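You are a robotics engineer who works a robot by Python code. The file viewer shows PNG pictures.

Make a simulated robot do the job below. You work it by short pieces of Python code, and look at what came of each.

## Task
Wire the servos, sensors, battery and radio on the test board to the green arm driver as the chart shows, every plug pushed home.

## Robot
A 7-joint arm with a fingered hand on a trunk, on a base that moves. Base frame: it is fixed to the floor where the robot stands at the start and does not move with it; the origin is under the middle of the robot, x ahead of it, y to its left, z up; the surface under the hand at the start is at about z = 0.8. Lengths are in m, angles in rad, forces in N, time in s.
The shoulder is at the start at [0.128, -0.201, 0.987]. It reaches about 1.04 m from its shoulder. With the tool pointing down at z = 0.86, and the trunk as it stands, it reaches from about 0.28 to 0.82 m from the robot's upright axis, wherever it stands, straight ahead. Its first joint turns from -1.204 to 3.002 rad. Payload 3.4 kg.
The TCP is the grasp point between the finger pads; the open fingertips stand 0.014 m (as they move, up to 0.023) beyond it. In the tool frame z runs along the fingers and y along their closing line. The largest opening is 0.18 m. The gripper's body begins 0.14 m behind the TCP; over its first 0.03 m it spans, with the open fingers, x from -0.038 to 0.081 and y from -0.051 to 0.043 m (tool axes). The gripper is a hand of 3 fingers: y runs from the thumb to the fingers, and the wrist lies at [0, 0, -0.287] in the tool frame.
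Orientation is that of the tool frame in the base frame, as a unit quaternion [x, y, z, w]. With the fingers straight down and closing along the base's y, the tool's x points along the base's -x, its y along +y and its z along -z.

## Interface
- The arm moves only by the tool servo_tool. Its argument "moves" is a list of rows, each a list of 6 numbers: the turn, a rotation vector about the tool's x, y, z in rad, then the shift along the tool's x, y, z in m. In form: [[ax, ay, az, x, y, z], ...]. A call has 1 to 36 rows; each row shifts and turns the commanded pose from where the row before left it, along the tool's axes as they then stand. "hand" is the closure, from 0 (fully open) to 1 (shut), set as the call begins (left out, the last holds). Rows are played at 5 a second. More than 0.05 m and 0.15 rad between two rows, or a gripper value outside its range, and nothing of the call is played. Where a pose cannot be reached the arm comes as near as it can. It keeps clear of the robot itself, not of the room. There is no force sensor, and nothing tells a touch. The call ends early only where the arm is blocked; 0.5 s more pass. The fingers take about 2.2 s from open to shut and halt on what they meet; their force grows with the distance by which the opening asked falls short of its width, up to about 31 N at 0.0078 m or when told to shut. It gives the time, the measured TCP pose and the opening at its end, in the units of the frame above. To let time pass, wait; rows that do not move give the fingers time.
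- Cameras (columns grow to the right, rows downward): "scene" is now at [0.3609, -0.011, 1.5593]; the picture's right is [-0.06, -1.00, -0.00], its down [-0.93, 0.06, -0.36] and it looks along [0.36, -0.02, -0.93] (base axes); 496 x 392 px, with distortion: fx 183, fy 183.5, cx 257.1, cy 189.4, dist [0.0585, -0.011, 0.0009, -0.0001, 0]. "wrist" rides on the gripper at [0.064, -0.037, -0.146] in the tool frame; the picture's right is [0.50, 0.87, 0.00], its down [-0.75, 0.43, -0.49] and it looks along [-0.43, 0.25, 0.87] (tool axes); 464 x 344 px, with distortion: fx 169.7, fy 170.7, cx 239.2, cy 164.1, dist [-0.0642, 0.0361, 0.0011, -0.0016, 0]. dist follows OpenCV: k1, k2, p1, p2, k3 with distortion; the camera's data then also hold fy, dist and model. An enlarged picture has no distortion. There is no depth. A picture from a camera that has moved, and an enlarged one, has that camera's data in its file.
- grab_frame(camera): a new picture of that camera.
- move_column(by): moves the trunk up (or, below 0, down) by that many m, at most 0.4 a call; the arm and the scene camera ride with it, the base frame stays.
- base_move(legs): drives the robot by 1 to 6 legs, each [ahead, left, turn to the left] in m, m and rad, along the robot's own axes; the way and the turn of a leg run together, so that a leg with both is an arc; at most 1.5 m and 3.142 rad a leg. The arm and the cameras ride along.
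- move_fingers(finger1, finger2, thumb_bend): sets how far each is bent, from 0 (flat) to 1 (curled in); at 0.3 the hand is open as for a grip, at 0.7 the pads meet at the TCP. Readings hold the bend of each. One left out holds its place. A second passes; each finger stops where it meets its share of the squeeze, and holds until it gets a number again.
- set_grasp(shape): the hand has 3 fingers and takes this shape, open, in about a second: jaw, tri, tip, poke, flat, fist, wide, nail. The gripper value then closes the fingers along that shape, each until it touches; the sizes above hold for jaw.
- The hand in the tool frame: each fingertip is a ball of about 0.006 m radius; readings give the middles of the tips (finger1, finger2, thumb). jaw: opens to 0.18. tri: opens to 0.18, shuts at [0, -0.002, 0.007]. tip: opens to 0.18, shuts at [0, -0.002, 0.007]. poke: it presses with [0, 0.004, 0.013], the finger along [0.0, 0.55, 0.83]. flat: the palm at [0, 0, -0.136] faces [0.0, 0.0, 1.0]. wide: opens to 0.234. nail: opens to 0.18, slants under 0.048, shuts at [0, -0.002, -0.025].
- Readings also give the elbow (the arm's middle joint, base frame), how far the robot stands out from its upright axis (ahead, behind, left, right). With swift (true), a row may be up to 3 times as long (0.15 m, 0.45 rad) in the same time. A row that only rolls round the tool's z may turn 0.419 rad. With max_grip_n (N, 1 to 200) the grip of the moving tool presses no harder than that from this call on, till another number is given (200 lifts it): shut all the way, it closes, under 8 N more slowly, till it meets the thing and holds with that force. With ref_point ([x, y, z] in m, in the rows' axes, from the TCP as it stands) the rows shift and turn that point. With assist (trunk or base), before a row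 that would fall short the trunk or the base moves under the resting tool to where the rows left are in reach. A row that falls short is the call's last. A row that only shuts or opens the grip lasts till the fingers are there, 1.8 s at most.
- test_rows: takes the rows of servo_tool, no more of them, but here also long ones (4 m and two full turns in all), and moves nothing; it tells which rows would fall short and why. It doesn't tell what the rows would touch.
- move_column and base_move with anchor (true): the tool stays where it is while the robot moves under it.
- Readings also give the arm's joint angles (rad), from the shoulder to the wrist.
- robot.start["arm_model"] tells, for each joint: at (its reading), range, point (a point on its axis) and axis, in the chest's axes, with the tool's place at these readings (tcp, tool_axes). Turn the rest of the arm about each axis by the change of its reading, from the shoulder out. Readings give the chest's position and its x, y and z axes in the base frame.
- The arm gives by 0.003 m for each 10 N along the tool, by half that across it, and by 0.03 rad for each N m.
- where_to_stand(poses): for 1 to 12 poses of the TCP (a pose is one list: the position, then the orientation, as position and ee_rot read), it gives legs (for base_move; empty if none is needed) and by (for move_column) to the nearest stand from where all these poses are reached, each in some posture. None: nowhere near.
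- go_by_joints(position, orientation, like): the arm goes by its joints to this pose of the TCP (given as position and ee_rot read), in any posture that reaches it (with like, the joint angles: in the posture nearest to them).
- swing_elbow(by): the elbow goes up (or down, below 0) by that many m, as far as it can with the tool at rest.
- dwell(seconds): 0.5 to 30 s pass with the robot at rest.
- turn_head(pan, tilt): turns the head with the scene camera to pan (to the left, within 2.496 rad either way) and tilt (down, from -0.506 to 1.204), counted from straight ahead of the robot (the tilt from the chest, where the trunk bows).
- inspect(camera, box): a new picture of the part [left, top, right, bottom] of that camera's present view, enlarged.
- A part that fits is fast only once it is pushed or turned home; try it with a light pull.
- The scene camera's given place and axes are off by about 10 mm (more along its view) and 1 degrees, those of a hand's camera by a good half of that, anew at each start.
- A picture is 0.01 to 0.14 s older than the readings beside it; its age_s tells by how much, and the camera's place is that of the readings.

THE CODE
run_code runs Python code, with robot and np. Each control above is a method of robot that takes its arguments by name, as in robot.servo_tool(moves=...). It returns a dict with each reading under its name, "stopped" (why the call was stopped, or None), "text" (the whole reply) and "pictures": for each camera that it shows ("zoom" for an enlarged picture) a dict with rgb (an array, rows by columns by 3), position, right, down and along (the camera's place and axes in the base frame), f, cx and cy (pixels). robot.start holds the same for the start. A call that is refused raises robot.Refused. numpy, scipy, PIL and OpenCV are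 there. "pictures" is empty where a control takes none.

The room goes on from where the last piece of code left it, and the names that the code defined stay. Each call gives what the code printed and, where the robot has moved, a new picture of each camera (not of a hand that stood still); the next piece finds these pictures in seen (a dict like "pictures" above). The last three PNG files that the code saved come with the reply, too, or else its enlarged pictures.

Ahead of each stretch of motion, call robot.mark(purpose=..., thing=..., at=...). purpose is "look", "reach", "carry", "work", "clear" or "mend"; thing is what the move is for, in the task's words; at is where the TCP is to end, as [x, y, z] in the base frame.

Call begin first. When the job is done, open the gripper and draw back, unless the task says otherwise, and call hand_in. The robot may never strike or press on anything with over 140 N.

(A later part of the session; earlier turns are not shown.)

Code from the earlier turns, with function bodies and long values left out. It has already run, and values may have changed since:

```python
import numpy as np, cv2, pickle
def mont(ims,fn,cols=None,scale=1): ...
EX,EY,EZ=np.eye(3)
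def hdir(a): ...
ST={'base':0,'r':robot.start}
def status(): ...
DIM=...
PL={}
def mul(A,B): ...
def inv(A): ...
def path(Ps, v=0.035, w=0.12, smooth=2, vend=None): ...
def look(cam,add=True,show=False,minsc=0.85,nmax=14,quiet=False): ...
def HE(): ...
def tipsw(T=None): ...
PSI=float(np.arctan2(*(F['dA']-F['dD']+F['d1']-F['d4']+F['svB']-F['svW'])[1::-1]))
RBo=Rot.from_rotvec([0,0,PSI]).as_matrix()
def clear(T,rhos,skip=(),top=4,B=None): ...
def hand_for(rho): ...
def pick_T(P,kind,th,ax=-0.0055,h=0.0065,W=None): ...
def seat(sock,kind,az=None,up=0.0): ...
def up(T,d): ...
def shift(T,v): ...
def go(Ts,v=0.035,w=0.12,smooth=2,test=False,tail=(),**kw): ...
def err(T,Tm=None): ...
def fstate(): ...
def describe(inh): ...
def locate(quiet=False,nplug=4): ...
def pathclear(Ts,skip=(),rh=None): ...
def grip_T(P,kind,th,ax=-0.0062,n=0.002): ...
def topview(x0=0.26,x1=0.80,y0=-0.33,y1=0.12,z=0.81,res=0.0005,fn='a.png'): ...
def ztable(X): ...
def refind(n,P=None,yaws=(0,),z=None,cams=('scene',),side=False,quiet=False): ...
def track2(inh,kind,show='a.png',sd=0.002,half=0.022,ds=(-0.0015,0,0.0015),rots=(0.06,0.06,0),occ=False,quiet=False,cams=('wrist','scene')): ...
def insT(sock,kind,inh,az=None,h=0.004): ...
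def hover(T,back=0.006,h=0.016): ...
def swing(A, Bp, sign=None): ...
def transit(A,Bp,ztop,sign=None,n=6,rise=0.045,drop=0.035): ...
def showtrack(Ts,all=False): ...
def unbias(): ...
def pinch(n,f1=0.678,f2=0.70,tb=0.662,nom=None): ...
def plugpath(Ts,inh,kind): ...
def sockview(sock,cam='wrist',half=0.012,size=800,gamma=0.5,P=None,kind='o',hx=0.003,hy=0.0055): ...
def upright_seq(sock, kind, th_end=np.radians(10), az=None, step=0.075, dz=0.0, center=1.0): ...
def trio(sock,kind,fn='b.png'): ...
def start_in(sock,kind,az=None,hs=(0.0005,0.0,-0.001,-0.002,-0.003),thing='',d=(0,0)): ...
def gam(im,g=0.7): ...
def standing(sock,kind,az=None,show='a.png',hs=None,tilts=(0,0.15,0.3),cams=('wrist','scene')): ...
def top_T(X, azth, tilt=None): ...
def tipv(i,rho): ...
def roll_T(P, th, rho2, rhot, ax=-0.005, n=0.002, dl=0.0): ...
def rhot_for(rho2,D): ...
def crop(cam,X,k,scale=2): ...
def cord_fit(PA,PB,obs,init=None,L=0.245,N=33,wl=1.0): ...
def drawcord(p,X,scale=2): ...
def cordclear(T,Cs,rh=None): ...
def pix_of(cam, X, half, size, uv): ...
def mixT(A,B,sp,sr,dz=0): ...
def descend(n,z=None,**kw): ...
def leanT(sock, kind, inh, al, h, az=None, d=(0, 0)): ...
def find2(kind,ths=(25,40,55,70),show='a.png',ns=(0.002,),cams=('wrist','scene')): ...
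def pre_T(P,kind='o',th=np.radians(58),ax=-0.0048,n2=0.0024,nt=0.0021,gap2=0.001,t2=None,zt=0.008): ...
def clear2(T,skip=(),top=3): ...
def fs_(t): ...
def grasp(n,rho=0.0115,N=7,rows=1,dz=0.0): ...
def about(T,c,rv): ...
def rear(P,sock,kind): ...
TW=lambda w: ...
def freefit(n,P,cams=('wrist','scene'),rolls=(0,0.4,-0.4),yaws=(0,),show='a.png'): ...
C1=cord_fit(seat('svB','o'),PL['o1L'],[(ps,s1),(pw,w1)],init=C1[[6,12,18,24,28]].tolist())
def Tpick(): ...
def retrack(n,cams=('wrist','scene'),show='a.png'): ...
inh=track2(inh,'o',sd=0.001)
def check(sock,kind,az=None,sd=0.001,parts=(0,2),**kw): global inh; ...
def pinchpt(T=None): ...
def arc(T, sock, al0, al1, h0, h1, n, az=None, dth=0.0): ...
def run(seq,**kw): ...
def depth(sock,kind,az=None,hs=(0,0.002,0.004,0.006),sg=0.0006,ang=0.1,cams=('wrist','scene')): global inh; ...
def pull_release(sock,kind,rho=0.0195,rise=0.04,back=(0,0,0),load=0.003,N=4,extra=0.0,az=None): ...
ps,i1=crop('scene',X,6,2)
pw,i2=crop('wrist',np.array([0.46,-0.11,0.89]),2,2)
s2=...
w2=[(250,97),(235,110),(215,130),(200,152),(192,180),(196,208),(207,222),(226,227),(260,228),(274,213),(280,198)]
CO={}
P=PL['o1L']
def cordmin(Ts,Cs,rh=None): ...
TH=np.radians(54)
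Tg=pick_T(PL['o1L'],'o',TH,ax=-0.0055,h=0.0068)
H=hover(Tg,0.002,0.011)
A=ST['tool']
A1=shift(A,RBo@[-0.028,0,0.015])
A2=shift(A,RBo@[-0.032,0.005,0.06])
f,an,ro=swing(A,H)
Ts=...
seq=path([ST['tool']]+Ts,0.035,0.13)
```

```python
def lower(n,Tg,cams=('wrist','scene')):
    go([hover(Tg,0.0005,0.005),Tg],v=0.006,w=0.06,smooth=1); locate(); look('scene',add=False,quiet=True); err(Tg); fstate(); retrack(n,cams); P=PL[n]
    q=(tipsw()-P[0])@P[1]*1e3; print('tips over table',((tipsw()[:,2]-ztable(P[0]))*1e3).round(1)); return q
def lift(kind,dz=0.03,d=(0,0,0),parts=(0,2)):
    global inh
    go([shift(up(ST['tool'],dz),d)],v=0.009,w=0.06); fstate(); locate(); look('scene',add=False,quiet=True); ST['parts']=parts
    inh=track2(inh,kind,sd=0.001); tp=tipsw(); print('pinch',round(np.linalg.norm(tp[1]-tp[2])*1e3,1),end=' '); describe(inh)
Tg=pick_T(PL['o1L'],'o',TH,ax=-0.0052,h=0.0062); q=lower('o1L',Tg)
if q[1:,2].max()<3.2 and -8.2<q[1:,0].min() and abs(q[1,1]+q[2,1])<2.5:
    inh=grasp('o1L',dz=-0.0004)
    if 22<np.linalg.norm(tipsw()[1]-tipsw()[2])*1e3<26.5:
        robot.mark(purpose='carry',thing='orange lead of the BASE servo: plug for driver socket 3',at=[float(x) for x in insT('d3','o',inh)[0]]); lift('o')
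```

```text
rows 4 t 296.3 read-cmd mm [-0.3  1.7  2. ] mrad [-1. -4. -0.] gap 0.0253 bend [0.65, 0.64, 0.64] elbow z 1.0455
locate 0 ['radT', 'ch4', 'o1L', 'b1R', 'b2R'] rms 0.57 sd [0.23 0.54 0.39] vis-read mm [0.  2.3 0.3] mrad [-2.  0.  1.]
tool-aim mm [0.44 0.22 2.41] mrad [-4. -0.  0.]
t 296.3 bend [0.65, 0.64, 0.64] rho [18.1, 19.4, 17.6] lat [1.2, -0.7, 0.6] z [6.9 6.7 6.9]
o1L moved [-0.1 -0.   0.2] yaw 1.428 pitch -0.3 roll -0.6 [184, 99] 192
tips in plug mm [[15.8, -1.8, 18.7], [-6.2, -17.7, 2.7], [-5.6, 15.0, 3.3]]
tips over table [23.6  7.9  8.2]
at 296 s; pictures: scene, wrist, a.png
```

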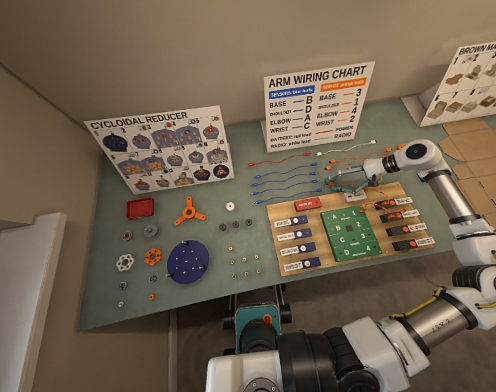

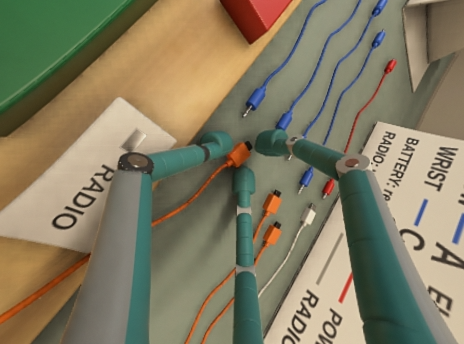

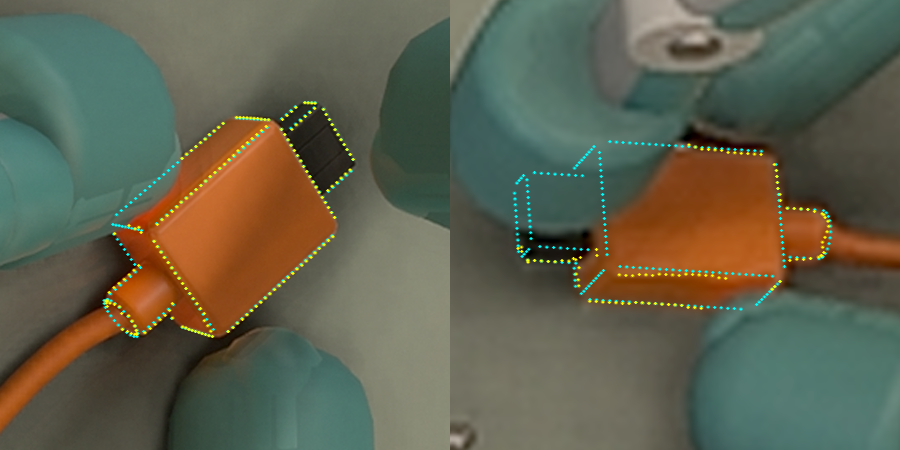

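```python
inh=grasp('o1L',dz=-0.0006)
if 22<np.linalg.norm(tipsw()[1]-tipsw()[2])*1e3<26.5:
    robot.mark(purpose='carry',thing='orange lead of the BASE servo: plug for driver socket 3',at=[float(x) for x in insT('d3','o',inh)[0]]); lift('o')
```

```text
rows 1 t 297.2 read-cmd mm [-0.5  2.4  0.5] mrad [-2. -2.  3.] gap 0.0179 bend [0.7, 0.67, 0.66] elbow z 1.0455
t 297.2 bend [0.7, 0.67, 0.66] rho [5.9, 13.2, 12.1] lat [0.2, -3.6, -0.3] z [3.8 6.4 6.2]
locate 0 ['radT', 'ch4', 'ch2', 'b1R', 'b2R', 'o4L'] rms 0.65 sd [0.15 0.21 0.25] vis-read mm [ 0.2  2.1 -0.3] mrad [-1.  1. -2.]
pinch dist 23.7 tips h [16.3  8.7  7.2]
inh [74, 63] scores [(95, np.float64(0.4)), (95, np.float64(0.4)), (93, np.float64(0.4)), (86, np.float64(0.8)), (84, np.float64(0.8)), (84, np.float64(0.8))] moved mm [ 1.9 -0.8  0.6] deg [-3.5 -0.3  6.2]
theta 54.1 z in plug [ 0.59 -0.   -0.81] tips in plug mm [[2.7, -0.8, 10.6], [-4.6, -12.6, 2.1], [-4.7, 11.1, 2.3]]
lowest mm 0.1
rows 6 t 298.9 read-cmd mm [-0.3  2.8 -0.4] mrad [ 1. -1.  1.] gap 0.0167 bend [0.69, 0.66, 0.66] elbow z 1.0536
t 298.9 bend [0.69, 0.66, 0.66] rho [8.1, 14.4, 14.5] lat [2.0, -0.7, -0.2] z [4.4 7.3 6.8]
locate 1 ['radT', 'ch4', 'ch5', 'b1R', 'b2R', 'o4L'] rms 0.5 sd [0.16 0.44 0.24] vis-read mm [ 0.   2.5 -1. ] mrad [-1. -2.  1.]
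inh [100, 48] scores [(107, np.float64(1.2)), (105, np.float64(1.2)), (104, np.float64(1.2)), (104, np.float64(1.3)), (103, np.float64(1.3)), (103, np.float64(1.2))] moved mm [-0.6  0.3 -1.7] deg [ 4.4  0.5 -4.6]
pinch 25.3 theta 53.6 z in plug [ 0.59 -0.01 -0.8 ] tips in plug mm [[5.3, -1.7, 13.3], [-5.0, -12.3, 2.2], [-5.5, 12.9, 2.1]]
at 299 s; pictures: scene, wrist, a.png
```

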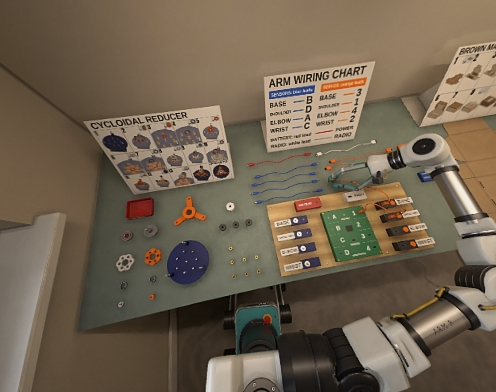

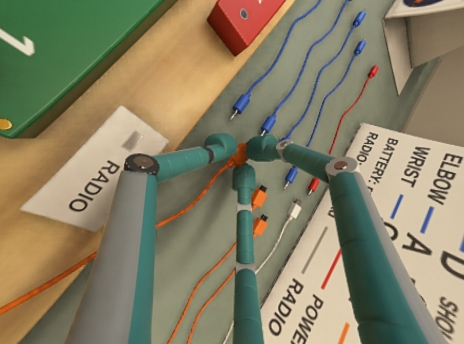

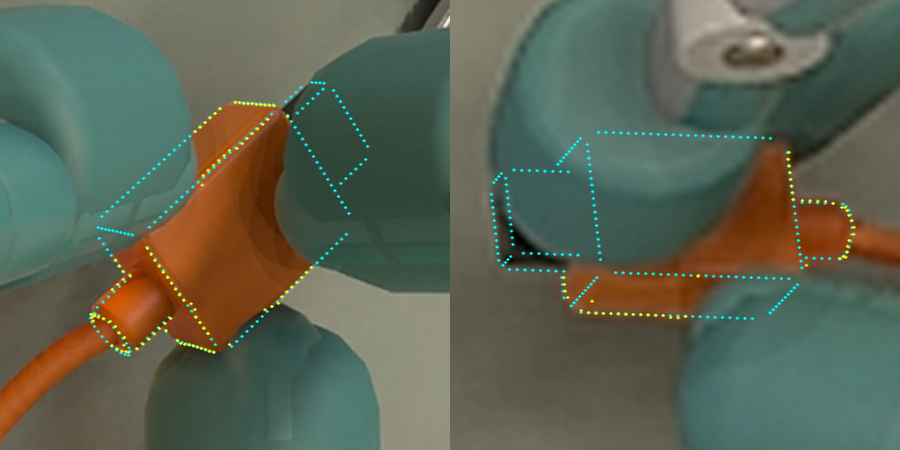

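```python
def via(pts,Bp,sign=None,fs=None):
    # tool poses that take the held plug's middle through pts while the hand turns evenly
    A=ST['tool']; f,an,ro=swing(A,Bp,sign); K=np.array([mul(A,inh)[0]]+list(pts)+[mul(Bp,inh)[0]]); d=np.r_[0,np.cumsum(np.linalg.norm(np.diff(K,axis=0),axis=1))]
    fs=fs or np.clip((d[1:-1]-d[1]*0.7)/(d[-2]+(d[-1]-d[-2])*0.05-d[1]*0.7),0,1); print('swing, roll',np.degrees([an,ro]).round(0))
    return [(np.array(p)-f(s)@inh[0],f(s)) for p,s in zip(pts,fs)]+[Bp]
AL=np.radians(16); Bp=leanT('d3','o',inh,AL,0.007); e=mul(Bp,inh)[0]
Ts=via([[0.594,0.012,0.875],[0.56,-0.025,0.95],[0.495,-0.065,0.99],[0.425,-0.068,0.98],[0.383,-0.064,0.935],e+[0,0,0.03]],Bp)
print(pathclear(Ts),plugpath(Ts,inh,'o'),cordmin(Ts,[CO['o2']])); print([round(float(np.linalg.norm(mul(T,inh)[0]-mul(T,inh)[1][:,0]*0.016-CO['o2'][0]*0-C1[0])),3) for T in Ts])
showtrack(Ts); print(go(Ts,v=0.028,w=0.12,test=True),len(path([ST['tool']]+Ts,0.028,0.12)))
```

```text
swing, roll [  42. -115.]
(((11.1, 'driver', 'f1.47'), 45), 46) (0.0064, 'driver', 23, 24) (42.7, 'th.47', 27)
[0.183, 0.161, 0.15, 0.153, 0.149, 0.137, 0.133]
[-0.27  0.97  1.47  2.26 -1.53  1.75  1.09] 0.0 elbow [-0.038 -0.16   0.828] wrist [ 0.193 -0.09   1.092]
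max ik err mm 0.0
every row is in reach 22
at 299 s; pictures: scene, wrist
```

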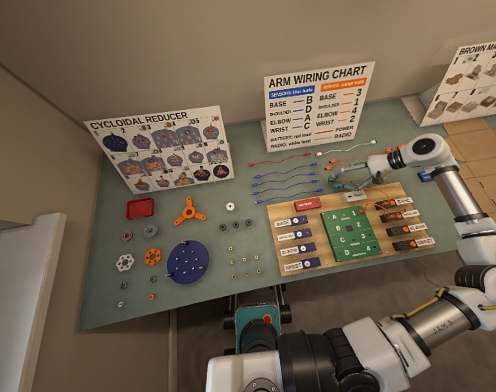

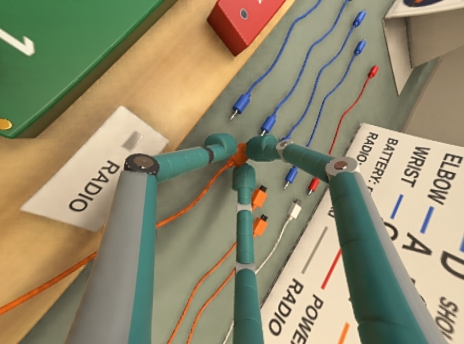

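```python
go(Ts,v=0.028,w=0.12); fstate(); e=check('d3','o',sd=0.001); trio('d3','o')
```

```text
rows 22 t 303.9 read-cmd mm [-0.2  0.9 -0.3] mrad [4. 2. 1.] gap 0.0167 bend [0.69, 0.67, 0.66] elbow z 0.8338
t 303.9 bend [0.69, 0.67, 0.66] rho [8.1, 14.4, 14.5] lat [2.0, -0.7, -0.2] z [4.4 7.3 6.8]
locate 9 [] rms 0.49 sd [0.1  0.07 0.09] vis-read mm [ 0.4  0.9 -1.8] mrad [ 1. -0.  1.]
inh [75, 78] scores [(113, np.float64(-0.3)), (113, np.float64(-0.3)), (113, np.float64(-0.3)), (112, np.float64(-0.3)), (112, np.float64(-0.3)), (112, np.float64(-0.3))] moved mm [ 0.2 -0.   0.4] deg [-1.8 -1.9 -0.4]
pinch 25.3 theta 55.4 z in plug [ 0.57  0.01 -0.82] tips in plug mm [[5.5, -2.1, 12.6], [-5.0, -12.4, 1.6], [-5.7, 12.9, 2.2]]
rear off mm [ 7.3  -3.58] gap if upright 13.0
d3 tip off mm [-0.94 -3.21] tip h 6.28 face h 12.94 tilt/yaw deg [ 1.1 17.9  1.7]
at 304 s; pictures: scene, wrist, a.png, b.png
```

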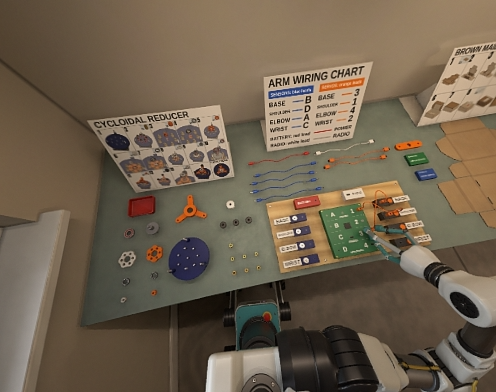

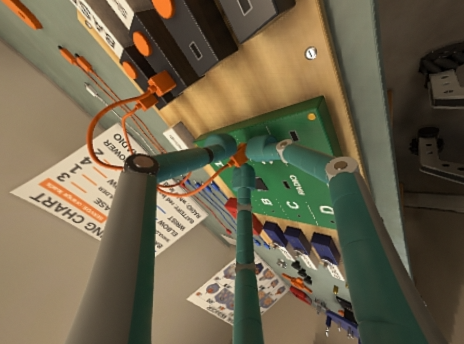

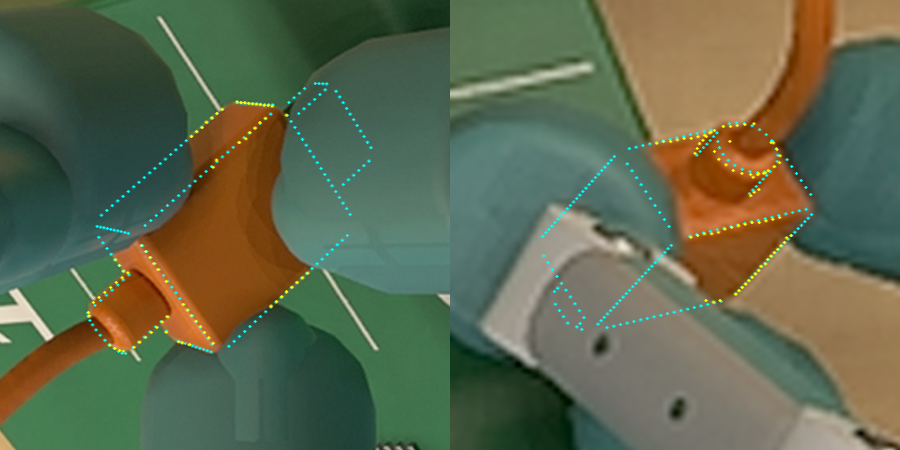

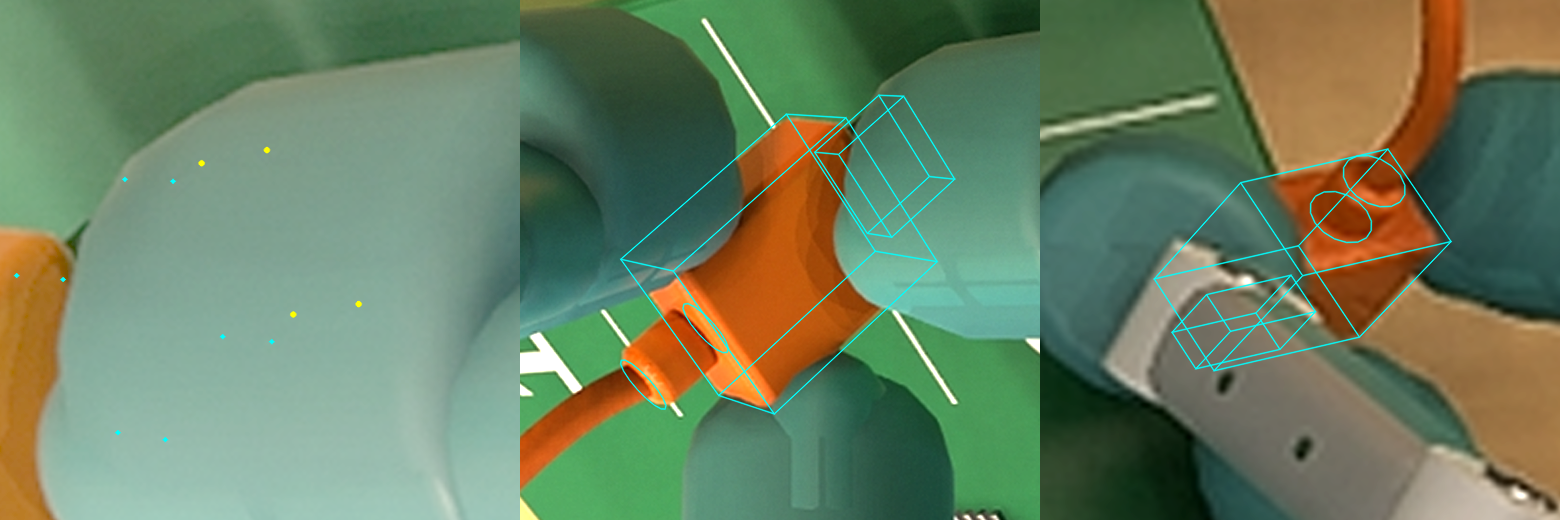

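```python
def over(sock,kind,al,az=None,h=0.0015,d=(-0.0003,0.0001),name=None):
    T1=leanT(sock,kind,inh,al,h,az,d); robot.mark(purpose='work',thing='push plug into '+(name or sock),at=[float(x) for x in insT(sock,kind,inh,az,h=0)[0]])
    go([up(T1,0.002),T1],v=0.004,w=0.04,smooth=1); fstate(); e=check(sock,kind,az,sd=0.0007); print(clear2(ST['tool'])); return e
def enter(sock,kind,al,az=None,tilt_end=29,dy=0.0001,hin=-0.0019,hend=-0.0027,n=7):
    u=RBo.T@hdir(PSI if az is None else az)
    seq=[leanT(sock,kind,inh,al,h,az,d=u[:2]*x+[0,dy]) for h,x in ((0.001,-0.0004),(0.0,-0.0004),(hin/2,-0.0001),(hin,0.0))]
    dth=max(0,np.arccos(-seq[-1][1][2,2])-np.radians(tilt_end)); seq+=arc(seq[-1],sock,al,np.radians(-1.5),hin,hend,n,az,dth)
    run(seq); fstate(); return depth(sock,kind,az,hs=DIM[kind]['tl']-np.array([0,0.001,0.002,0.003]),sg=0.002,ang=0.2)
e=over('d3','o',AL,name='driver socket 3')
if np.abs(e[0][:2]).max()<0.0015 and e[0][2]>0.0005: Ps,h,e=enter('d3','o',AL)
```

```text
rows 4 t 304.9 read-cmd mm [-0.8  2.3  0.6] mrad [ 0. -2.  3.] gap 0.0167 bend [0.69, 0.67, 0.66] elbow z 0.8205
t 304.9 bend [0.69, 0.67, 0.66] rho [8.1, 14.4, 14.5] lat [2.0, -0.7, -0.2] z [4.4 7.3 6.8]
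locate 9 [] rms 0.44 sd [0.11 0.09 0.09] vis-read mm [ 0.3  0.3 -1.3] mrad [2. 0. 1.]
inh [83, 77] scores [(114, np.float64(0.0)), (114, np.float64(-0.1)), (114, np.float64(-0.1)), (113, np.float64(-0.1)), (113, np.float64(-0.1)), (113, np.float64(-0.1))] moved mm [-0. -0. -0.] deg [ 0.8 -0.  -0.3]
pinch 25.3 theta 55.4 z in plug [ 0.57  0.01 -0.82] tips in plug mm [[5.6, -1.8, 12.6], [-5.0, -12.4, 1.8], [-5.7, 12.9, 2.0]]
rear off mm [6.46 0.93] gap if upright 9.73
d3 tip off mm [-0.84  1.  ] tip h 3.01 face h 9.75 tilt/yaw deg [ 0.  15.8 -0.9]
[(7.8, 'driver', 'f1.47'), (19.1, 'driver', 'f2.0'), (19.4, 'driver', 'th.0')]
rows 11 t 307.6 read-cmd mm [-2.3  2.2 -0.6] mrad [ 4. -2.  3.] gap 0.0138 bend [0.71, 0.67, 0.67] elbow z 0.8748
t 307.6 bend [0.71, 0.67, 0.67] rho [3.2, 12.1, 12.9] lat [0.5, -1.1, -0.3] z [4.4 6.9 7.3]
locate 11 [] rms 0.52 sd [0.09 0.07 0.09] vis-read mm [ 1.3  1.  -1. ] mrad [ 1. -3.  1.]
d3 seated: face h mm 5.63 off [ 0.1  -0.17] tilt/yaw [-1.8 -3.6 -0.1] [61, 47] scores [(60, np.float64(5.6)), (59, np.float64(5.6)), (58, np.float64(5.6)), (53, np.float64(6.7))]
rear off mm [-1.48  0.63] gap if upright 5.63
theta 25.6 z in plug [ 0.9  -0.02 -0.43] tips in plug mm [[-1.8, -0.6, 12.1], [-3.4, -11.0, 3.4], [-3.1, 11.1, 2.1]]
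[(9.2, 'driver', 'f1.47'), (12.8, 'driver', 'th.0'), (13.1, 'driver', 'f2.0')]
at 308 s; pictures: scene, wrist, a.png
```

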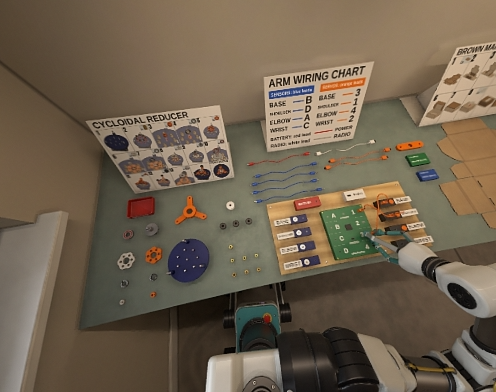

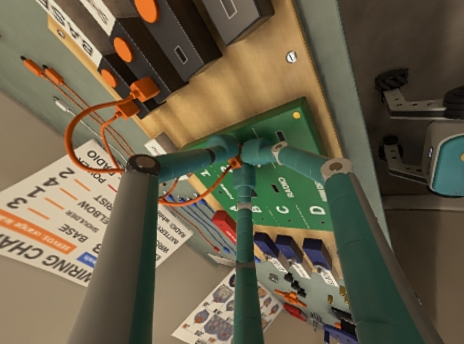

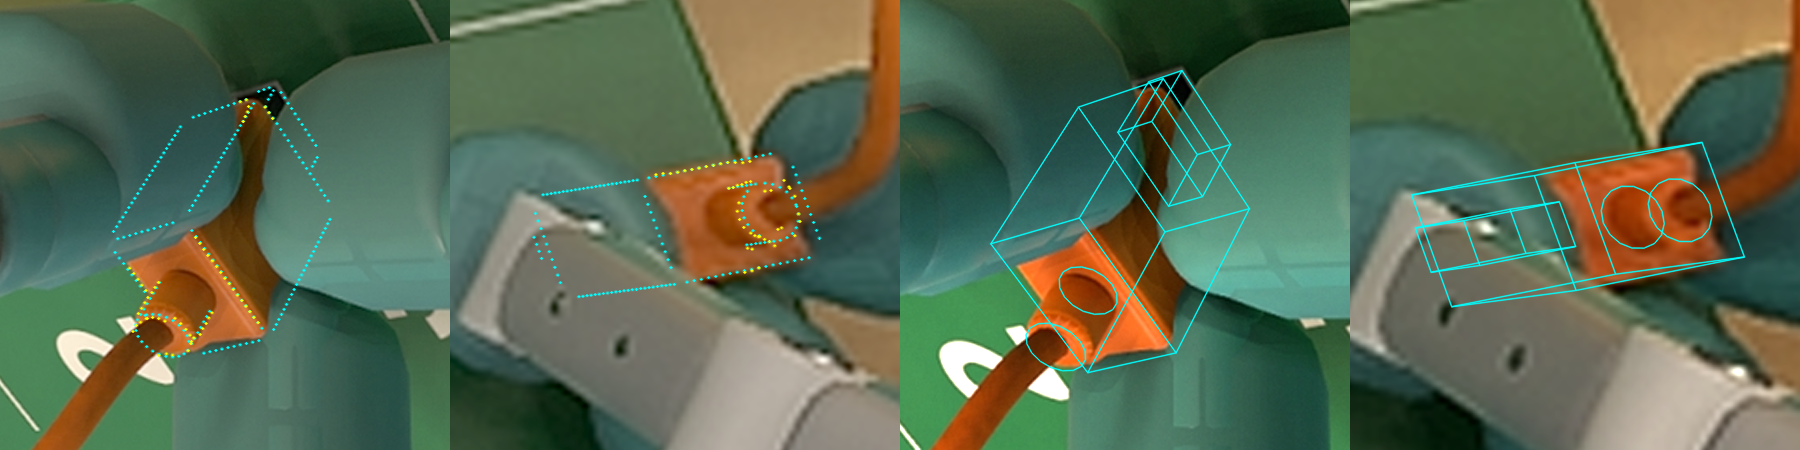

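```python
def press(sock,kind,e,dz,az=None,N=13,first=True,step=0.0013,gain=0.9,**kw):
    A=ST['tool']; d=RBo@np.r_[(np.array([0.0003,0.0002])-e[:2])*gain,0]; n=int(np.ceil(dz/step))
    seq=([shift(A,d*0.6),shift(A,d)] if first else [])+[shift(A,d-EZ*z) for z in np.arange(1,n+1)*dz/n]; z0=ST['err'][0][2]
    run(seq,max_grip_n=N); fstate(); print('arm gave',round((ST['err'][0][2]-z0)*1e3,1)); tl=DIM[kind]['tl']
    return depth(sock,kind,az,hs=np.arange(0,tl,0.0016 if first else 0.002) if first else (0,0.001,0.002,0.004),**kw)
Z0=ST['err'][0][2]
Ps,h,e=press('d3','o',e,0.0055)
```

```text
rows 7 t 309.7 read-cmd mm [-2.1  2.7  2.2] mrad [ 4. -3.  3.] gap 0.0139 bend [0.72, 0.68, 0.67] elbow z 0.87
t 309.7 bend [0.72, 0.68, 0.67] rho [1.9, 12.2, 10.8] lat [0.7, -0.8, 0.2] z [2.5 5.9 6.1]
arm gave 2.8
locate 10 [] rms 0.61 sd [0.11 0.09 0.09] vis-read mm [ 0.8  0.5 -1.7] mrad [ 1. -3. -0.]
d3 seated: face h mm 4.2 off [-1.04  0.08] tilt/yaw [-2.1  0.1  0.5] [52, 43] scores [(56, np.float64(4.2)), (54, np.float64(4.2)), (54, np.float64(3.8)), (52, np.float64(4.2)), (41, np.float64(5.2))]
rear off mm [-1.02  0.96] gap if upright 4.23
theta 29.4 z in plug [ 0.87 -0.02 -0.49] tips in plug mm [[-1.3, -0.3, 10.5], [-2.4, -10.4, 2.2], [-1.3, 10.0, 2.7]]
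[(7.7, 'driver', 'f1.47'), (10.0, 'driver', 'th.0'), (10.6, 'driver', 'f2.0')]
at 310 s; pictures: scene, wrist, a.png
```

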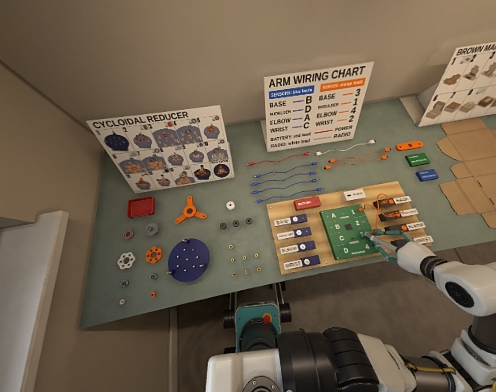

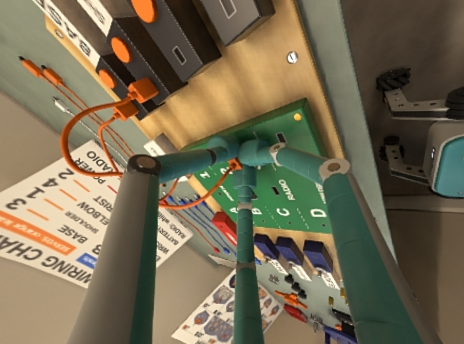

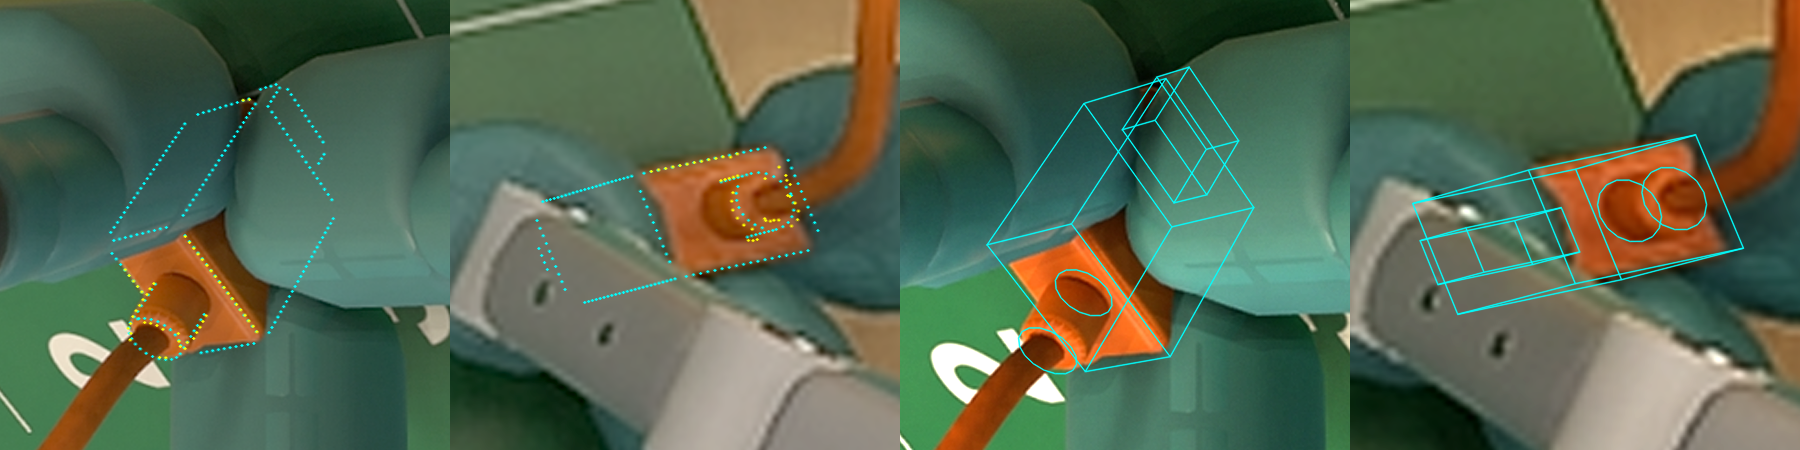

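```python
def press2(sock,kind,e,dz,az=None,N=13,rho=None,gain=0.8,step=0.0013,hs=(0,0.001,0.002,0.004),**kw):
    A=ST['tool']; d=RBo@np.r_[(np.array([0.0003,0.0002])-e[:2])*gain,0]; n=int(np.ceil(dz/step)); k=dict(hand=hand_for(rho)) if rho else {}
    run(([shift(A,d)] if rho else [])+[shift(A,d-EZ*z) for z in np.arange(1,n+1)*dz/n],max_grip_n=N,**k); fstate(); print('arm gives',round((ST['err'][0][2]-Z0)*1e3,1))
    return depth(sock,kind,az,hs=hs,**kw)
Ps,h,e=press2('d3','o',e,0.007,rho=0.0097)
```

```text
rows 7 t 311.3 read-cmd mm [-1.7  3.8  3.9] mrad [ 3. -6.  3.] gap 0.0137 bend [0.72, 0.68, 0.67] elbow z 0.8699
t 311.3 bend [0.72, 0.68, 0.67] rho [0.0, 12.2, 10.8] lat [0.0, -0.8, 0.2] z [1.3 5.9 6.1]
arm gives 4.5
locate 10 [] rms 0.59 sd [0.11 0.08 0.09] vis-read mm [-0.5 -0.3 -1.2] mrad [ 2. -1. -1.]
d3 seated: face h mm -0.08 off [-0.6  -0.23] tilt/yaw [-2.9  1.2 -1.1] [53, 44] scores [(57, np.float64(-0.1)), (56, np.float64(-0.1)), (55, np.float64(-0.1)), (41, np.float64(3.1))]
rear off mm [-0.17  0.78] gap if upright -0.1
theta 30.7 z in plug [ 0.86 -0.05 -0.51] tips in plug mm [[-2.6, 0.7, 9.8], [-1.9, -10.4, 2.9], [-0.6, 10.0, 2.8]]
[(4.5, 'driver', 'f1.47'), (5.2, 'driver', 'th.0'), (5.8, 'driver', 'f2.0')]
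at 311 s; pictures: scene, wrist, a.png
```

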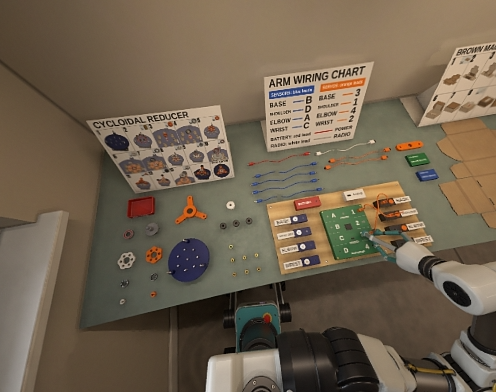

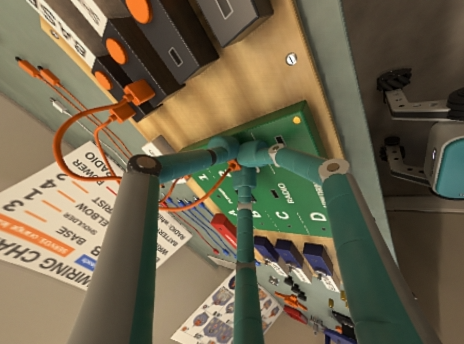

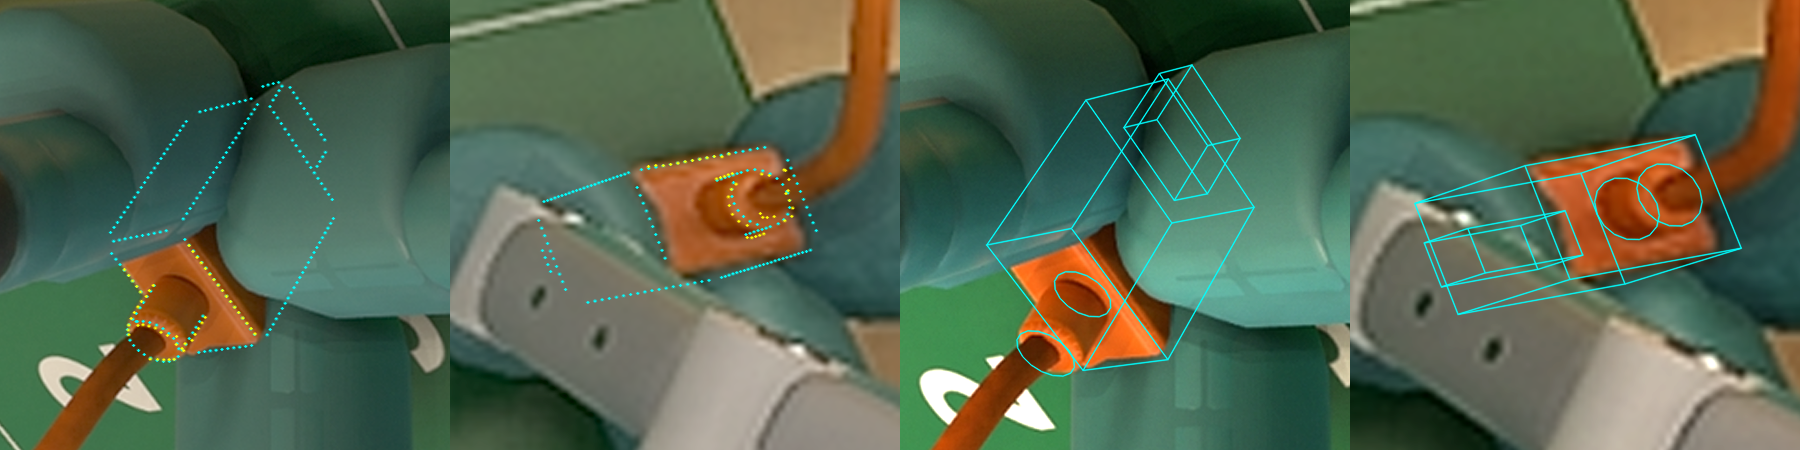

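```python
Ps,h=pull_release('d3','o',rho=0.021,rise=0.05,back=RBo@[-0.02,0,0],load=0.004,extra=0.0012)
im=topview(0.22,0.82,-0.50,0.14,0.805,0.0006,'c.png')
```

```text
rows 1 t 311.7 read-cmd mm [-1.8  3.8  4.8] mrad [ 5. -8.  4.] gap 0.0137 bend [0.72, 0.68, 0.67] elbow z 0.8703
rows 4 t 312.9 read-cmd mm [-2.8  3.  -1. ] mrad [ 6. -1.  4.] gap 0.012 bend [0.71, 0.67, 0.67] elbow z 0.8708
t 312.9 bend [0.71, 0.67, 0.67] rho [4.8, 13.1, 11.6] lat [-0.0, 0.4, 0.7] z [4.6 7.3 7.4]
rows 7 t 315.8 read-cmd mm [-1.6  2.7 -0. ] mrad [ 6. -1.  4.] gap 0.0315 bend [0.63, 0.63, 0.63] elbow z 0.9037
locate 14 [] rms 0.43 sd [0.1  0.08 0.1 ] vis-read mm [-0.   0.6 -2.1] mrad [-1. -3. -1.]
d3 seated: face h mm 0.81 off [-0.37 -0.24] tilt/yaw [ 0.6 -0.5 -1.6] [165] scores [(123, np.float64(0.8)), (123, np.float64(0.8)), (122, np.float64(1.2))]
d3 seated: face h mm -0.09 off [0.23 0.04] tilt/yaw [ 0.2 -0.2 -1.3] [165, 92] scores [(193, np.float64(-0.1)), (193, np.float64(-0.1)), (192, np.float64(-0.1))]
at 316 s; pictures: scene, wrist, a.png, c.png
```

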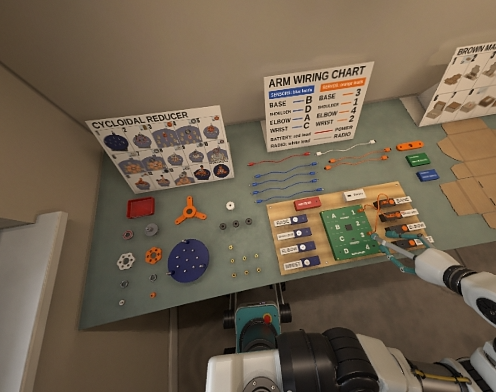

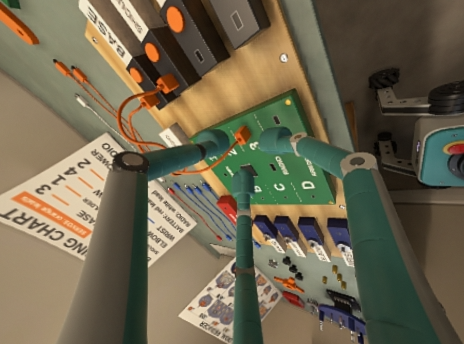

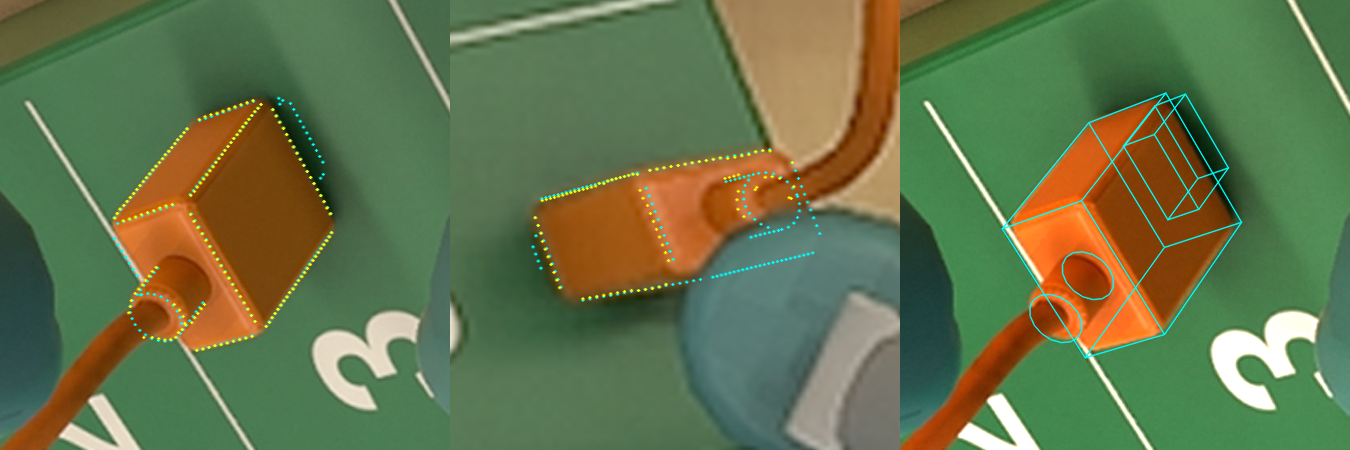

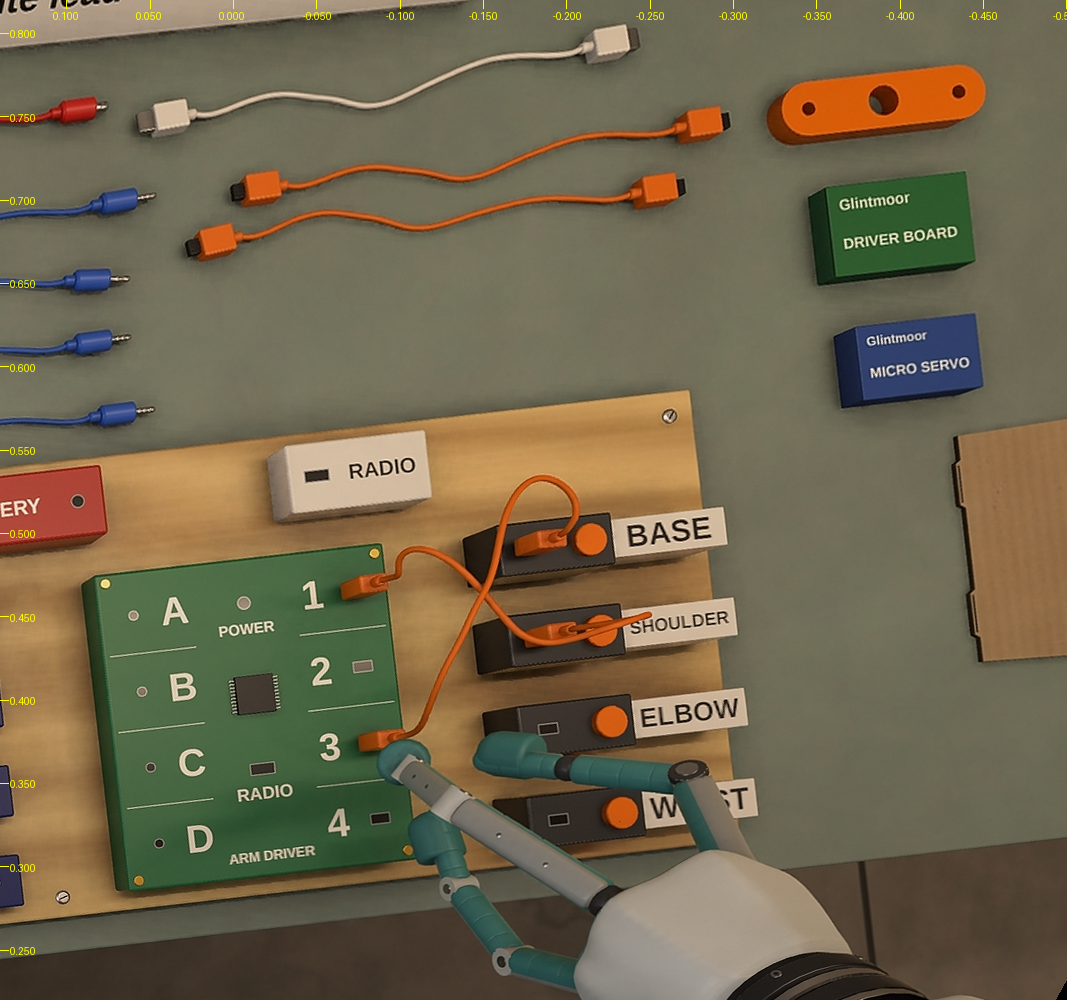

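```python
X=np.array([0.44,-0.10,0.90]); ps,i1=crop('scene',X,6,2); pw,i2=crop('wrist',np.array([0.45,-0.10,0.89]),2.6,2); mont([i1,i2],'b.png')
```

```text
at 316 s; pictures: b.png
```

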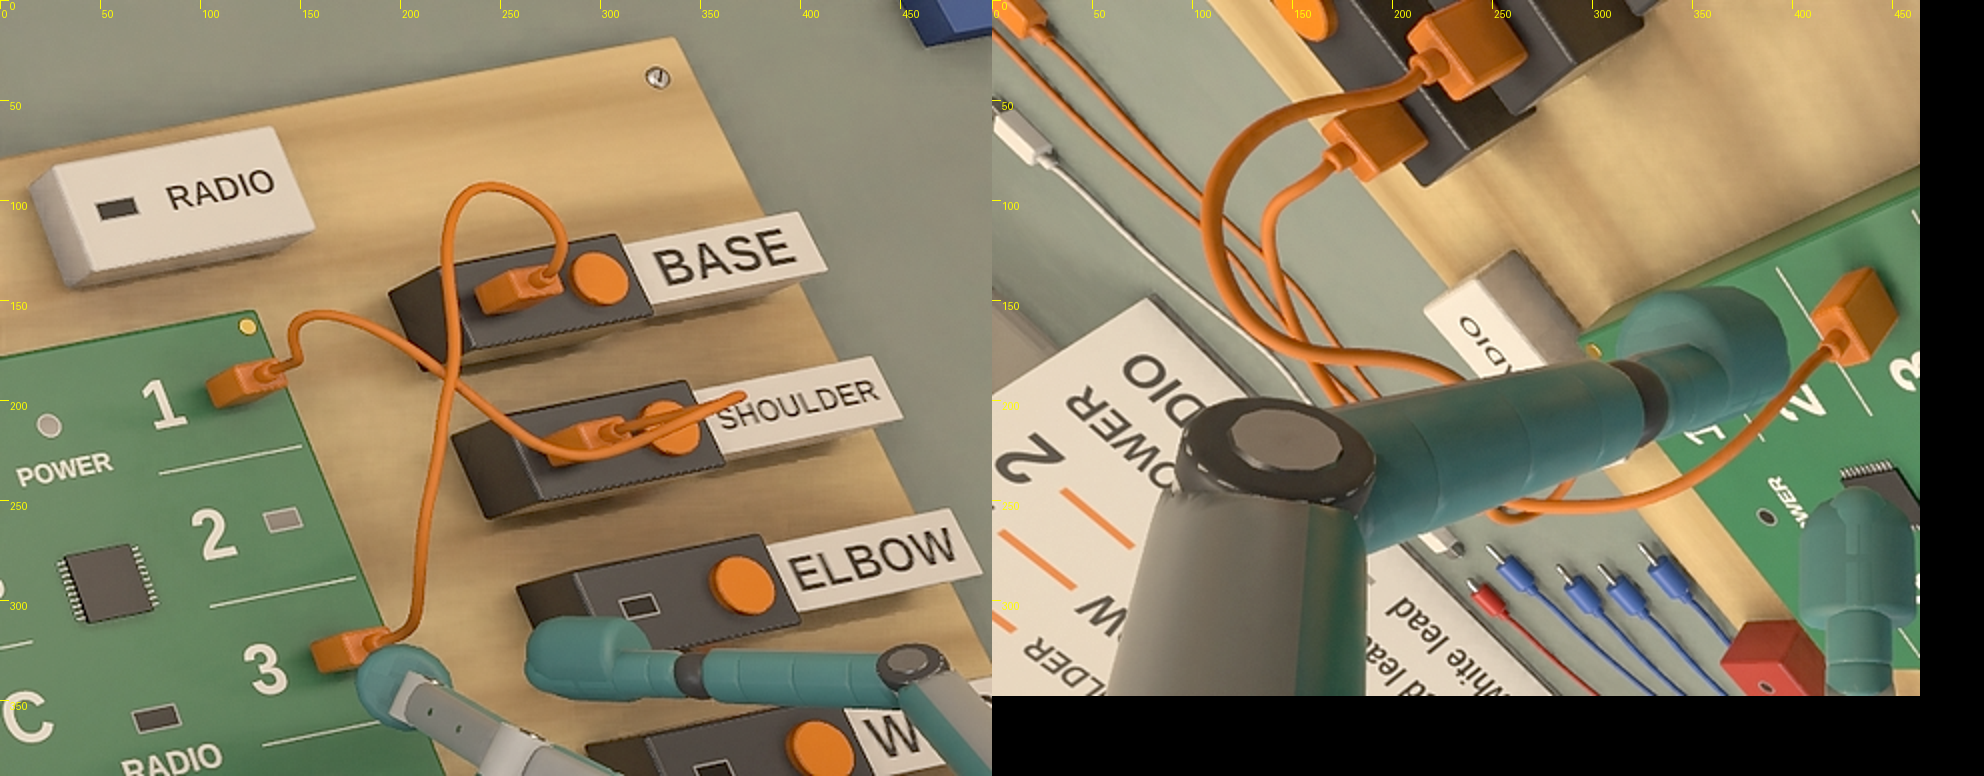

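```python
s1=[(281,130),(281,113),(268,100),(245,93),(230,103),(224,125),(226,155),(226,185),(220,220),(212,260),(208,295),(203,314)]
w1=[(160,86),(143,100),(138,122),(143,152),(155,178),(168,196),(260,251),(285,254),(320,252),(350,240),(375,220),(398,195),(412,180)]
s2=[(147,176),(147,163),(160,157),(185,164),(210,179),(240,200),(265,219),(295,228),(330,218),(355,206),(371,198),(350,204),(325,211)]
w2=[(205,41),(175,51),(145,60),(120,80),(110,110),(117,145),(140,170),(170,178),(205,181),(230,189),(250,256),(262,260),(278,253),(288,242)]
CO['o1']=cord_fit(seat('svB','o'),seat('d3','o'),[(ps,s1),(pw,w1)],init=[[0.50,-0.14,0.885],[0.50,-0.10,0.91],[0.455,-0.08,0.92],[0.41,-0.07,0.90],[0.38,-0.067,0.88]])
CO['o2']=cord_fit(seat('d1','o'),seat('svS','o'),[(ps,s2),(pw,w2)],init=CO['o2'][[6,11,16,21,26]].tolist())
print(CO['o1'][::2].round(3).tolist()); print(CO['o2'][::2].round(3).tolist()); mont([drawcord(ps,CO['o1']),drawcord(pw,CO['o1']),drawcord(ps,CO['o2']),drawcord(pw,CO['o2'])],'a.png',2,0.6)
def nominh(kind,th,ax=-0.005,n=0.0022): return inv(grip_T((np.zeros(3),np.eye(3)),kind,np.radians(th),ax,n))
rh=[0.0085,0.0145,0.0138]
for th,al in ((48,16),(48,20),(48,24),(44,20),(30,10),(15,5)):
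    T=leanT('d2','o',nominh('o',th),np.radians(al),-0.001); print(th,al,clear(T,rh,top=3),cordclear(T,[CO['o1']],rh),cordclear(T,[CO['o2']],rh))
```

```text
[[0.482, -0.149, 0.868], [0.487, -0.148, 0.881], [0.498, -0.14, 0.888], [0.504, -0.128, 0.893], [0.504, -0.114, 0.898], [0.496, -0.102, 0.902], [0.485, -0.093, 0.906], [0.472, -0.087, 0.91], [0.459, -0.082, 0.913], [0.445, -0.076, 0.915], [0.431, -0.07, 0.914], [0.418, -0.065, 0.911], [0.405, -0.061, 0.906], [0.393, -0.06, 0.898], [0.382, -0.062, 0.887], [0.375, -0.066, 0.875], [0.372, -0.065, 0.86]]
[[0.46, -0.055, 0.86], [0.461, -0.054, 0.875], [0.465, -0.048, 0.888], [0.466, -0.053, 0.901], [0.457, -0.062, 0.908], [0.446, -0.072, 0.91], [0.435, -0.082, 0.911], [0.423, -0.091, 0.912], [0.414, -0.103, 0.915], [0.417, -0.114, 0.923], [0.423, -0.124, 0.932], [0.426, -0.138, 0.933], [0.427, -0.15, 0.925], [0.427, -0.157, 0.912], [0.428, -0.156, 0.897], [0.425, -0.155, 0.882], [0.431, -0.155, 0.868]]
48 16 [(-9.4, 'cab_d3', 'f1.13'), (-5.1, 'in_d3', 'f1.50'), (4.9, 'driver', 'f1.47')] (np.float64(-7.6), 'f1.13', np.float64(31.5)) (np.float64(-2.1), 'th.23', np.float64(16.25))
48 20 [(-9.1, 'cab_d3', 'f1.14'), (-3.3, 'in_d3', 'f1.50'), (6.5, 'driver', 'f1.47')] (np.float64(-7.5), 'f1.13', np.float64(31.0)) (np.float64(-7.4), 'th.23', np.float64(16.0))
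48 24 [(-9.3, 'cab_d3', 'f1.15'), (-0.9, 'in_d3', 'f1.50'), (7.5, 'driver', 'f1.0')] (np.float64(-7.6), 'f1.14', np.float64(30.5)) (np.float64(-6.9), 'th.22', np.float64(15.5))
44 20 [(-10.2, 'cab_d3', 'f1.14'), (-1.9, 'in_d3', 'f1.50'), (8.0, 'driver', 'f1.0')] (np.float64(-7.3), 'f1.13', np.float64(30.5)) (np.float64(-7.9), 'th.22', np.float64(15.5))
30 10 [(-10.1, 'cab_d3', 'f1.13'), (-1.7, 'in_d3', 'f1.49'), (9.6, 'driver', 'f1.0')] (np.float64(-7.6), 'f1.12', np.float64(30.25)) (np.float64(-7.5), 'th.21', np.float64(15.25))
15 5 [(-5.5, 'cab_d3', 'f1.12'), (1.8, 'in_d3', 'f1.48'), (12.4, 'driver', 'f1.0')] (np.float64(-7.3), 'f1.12', np.float64(29.25)) (np.float64(-3.3), 'th.20', np.float64(14.5))
at 316 s; pictures: a.png
```

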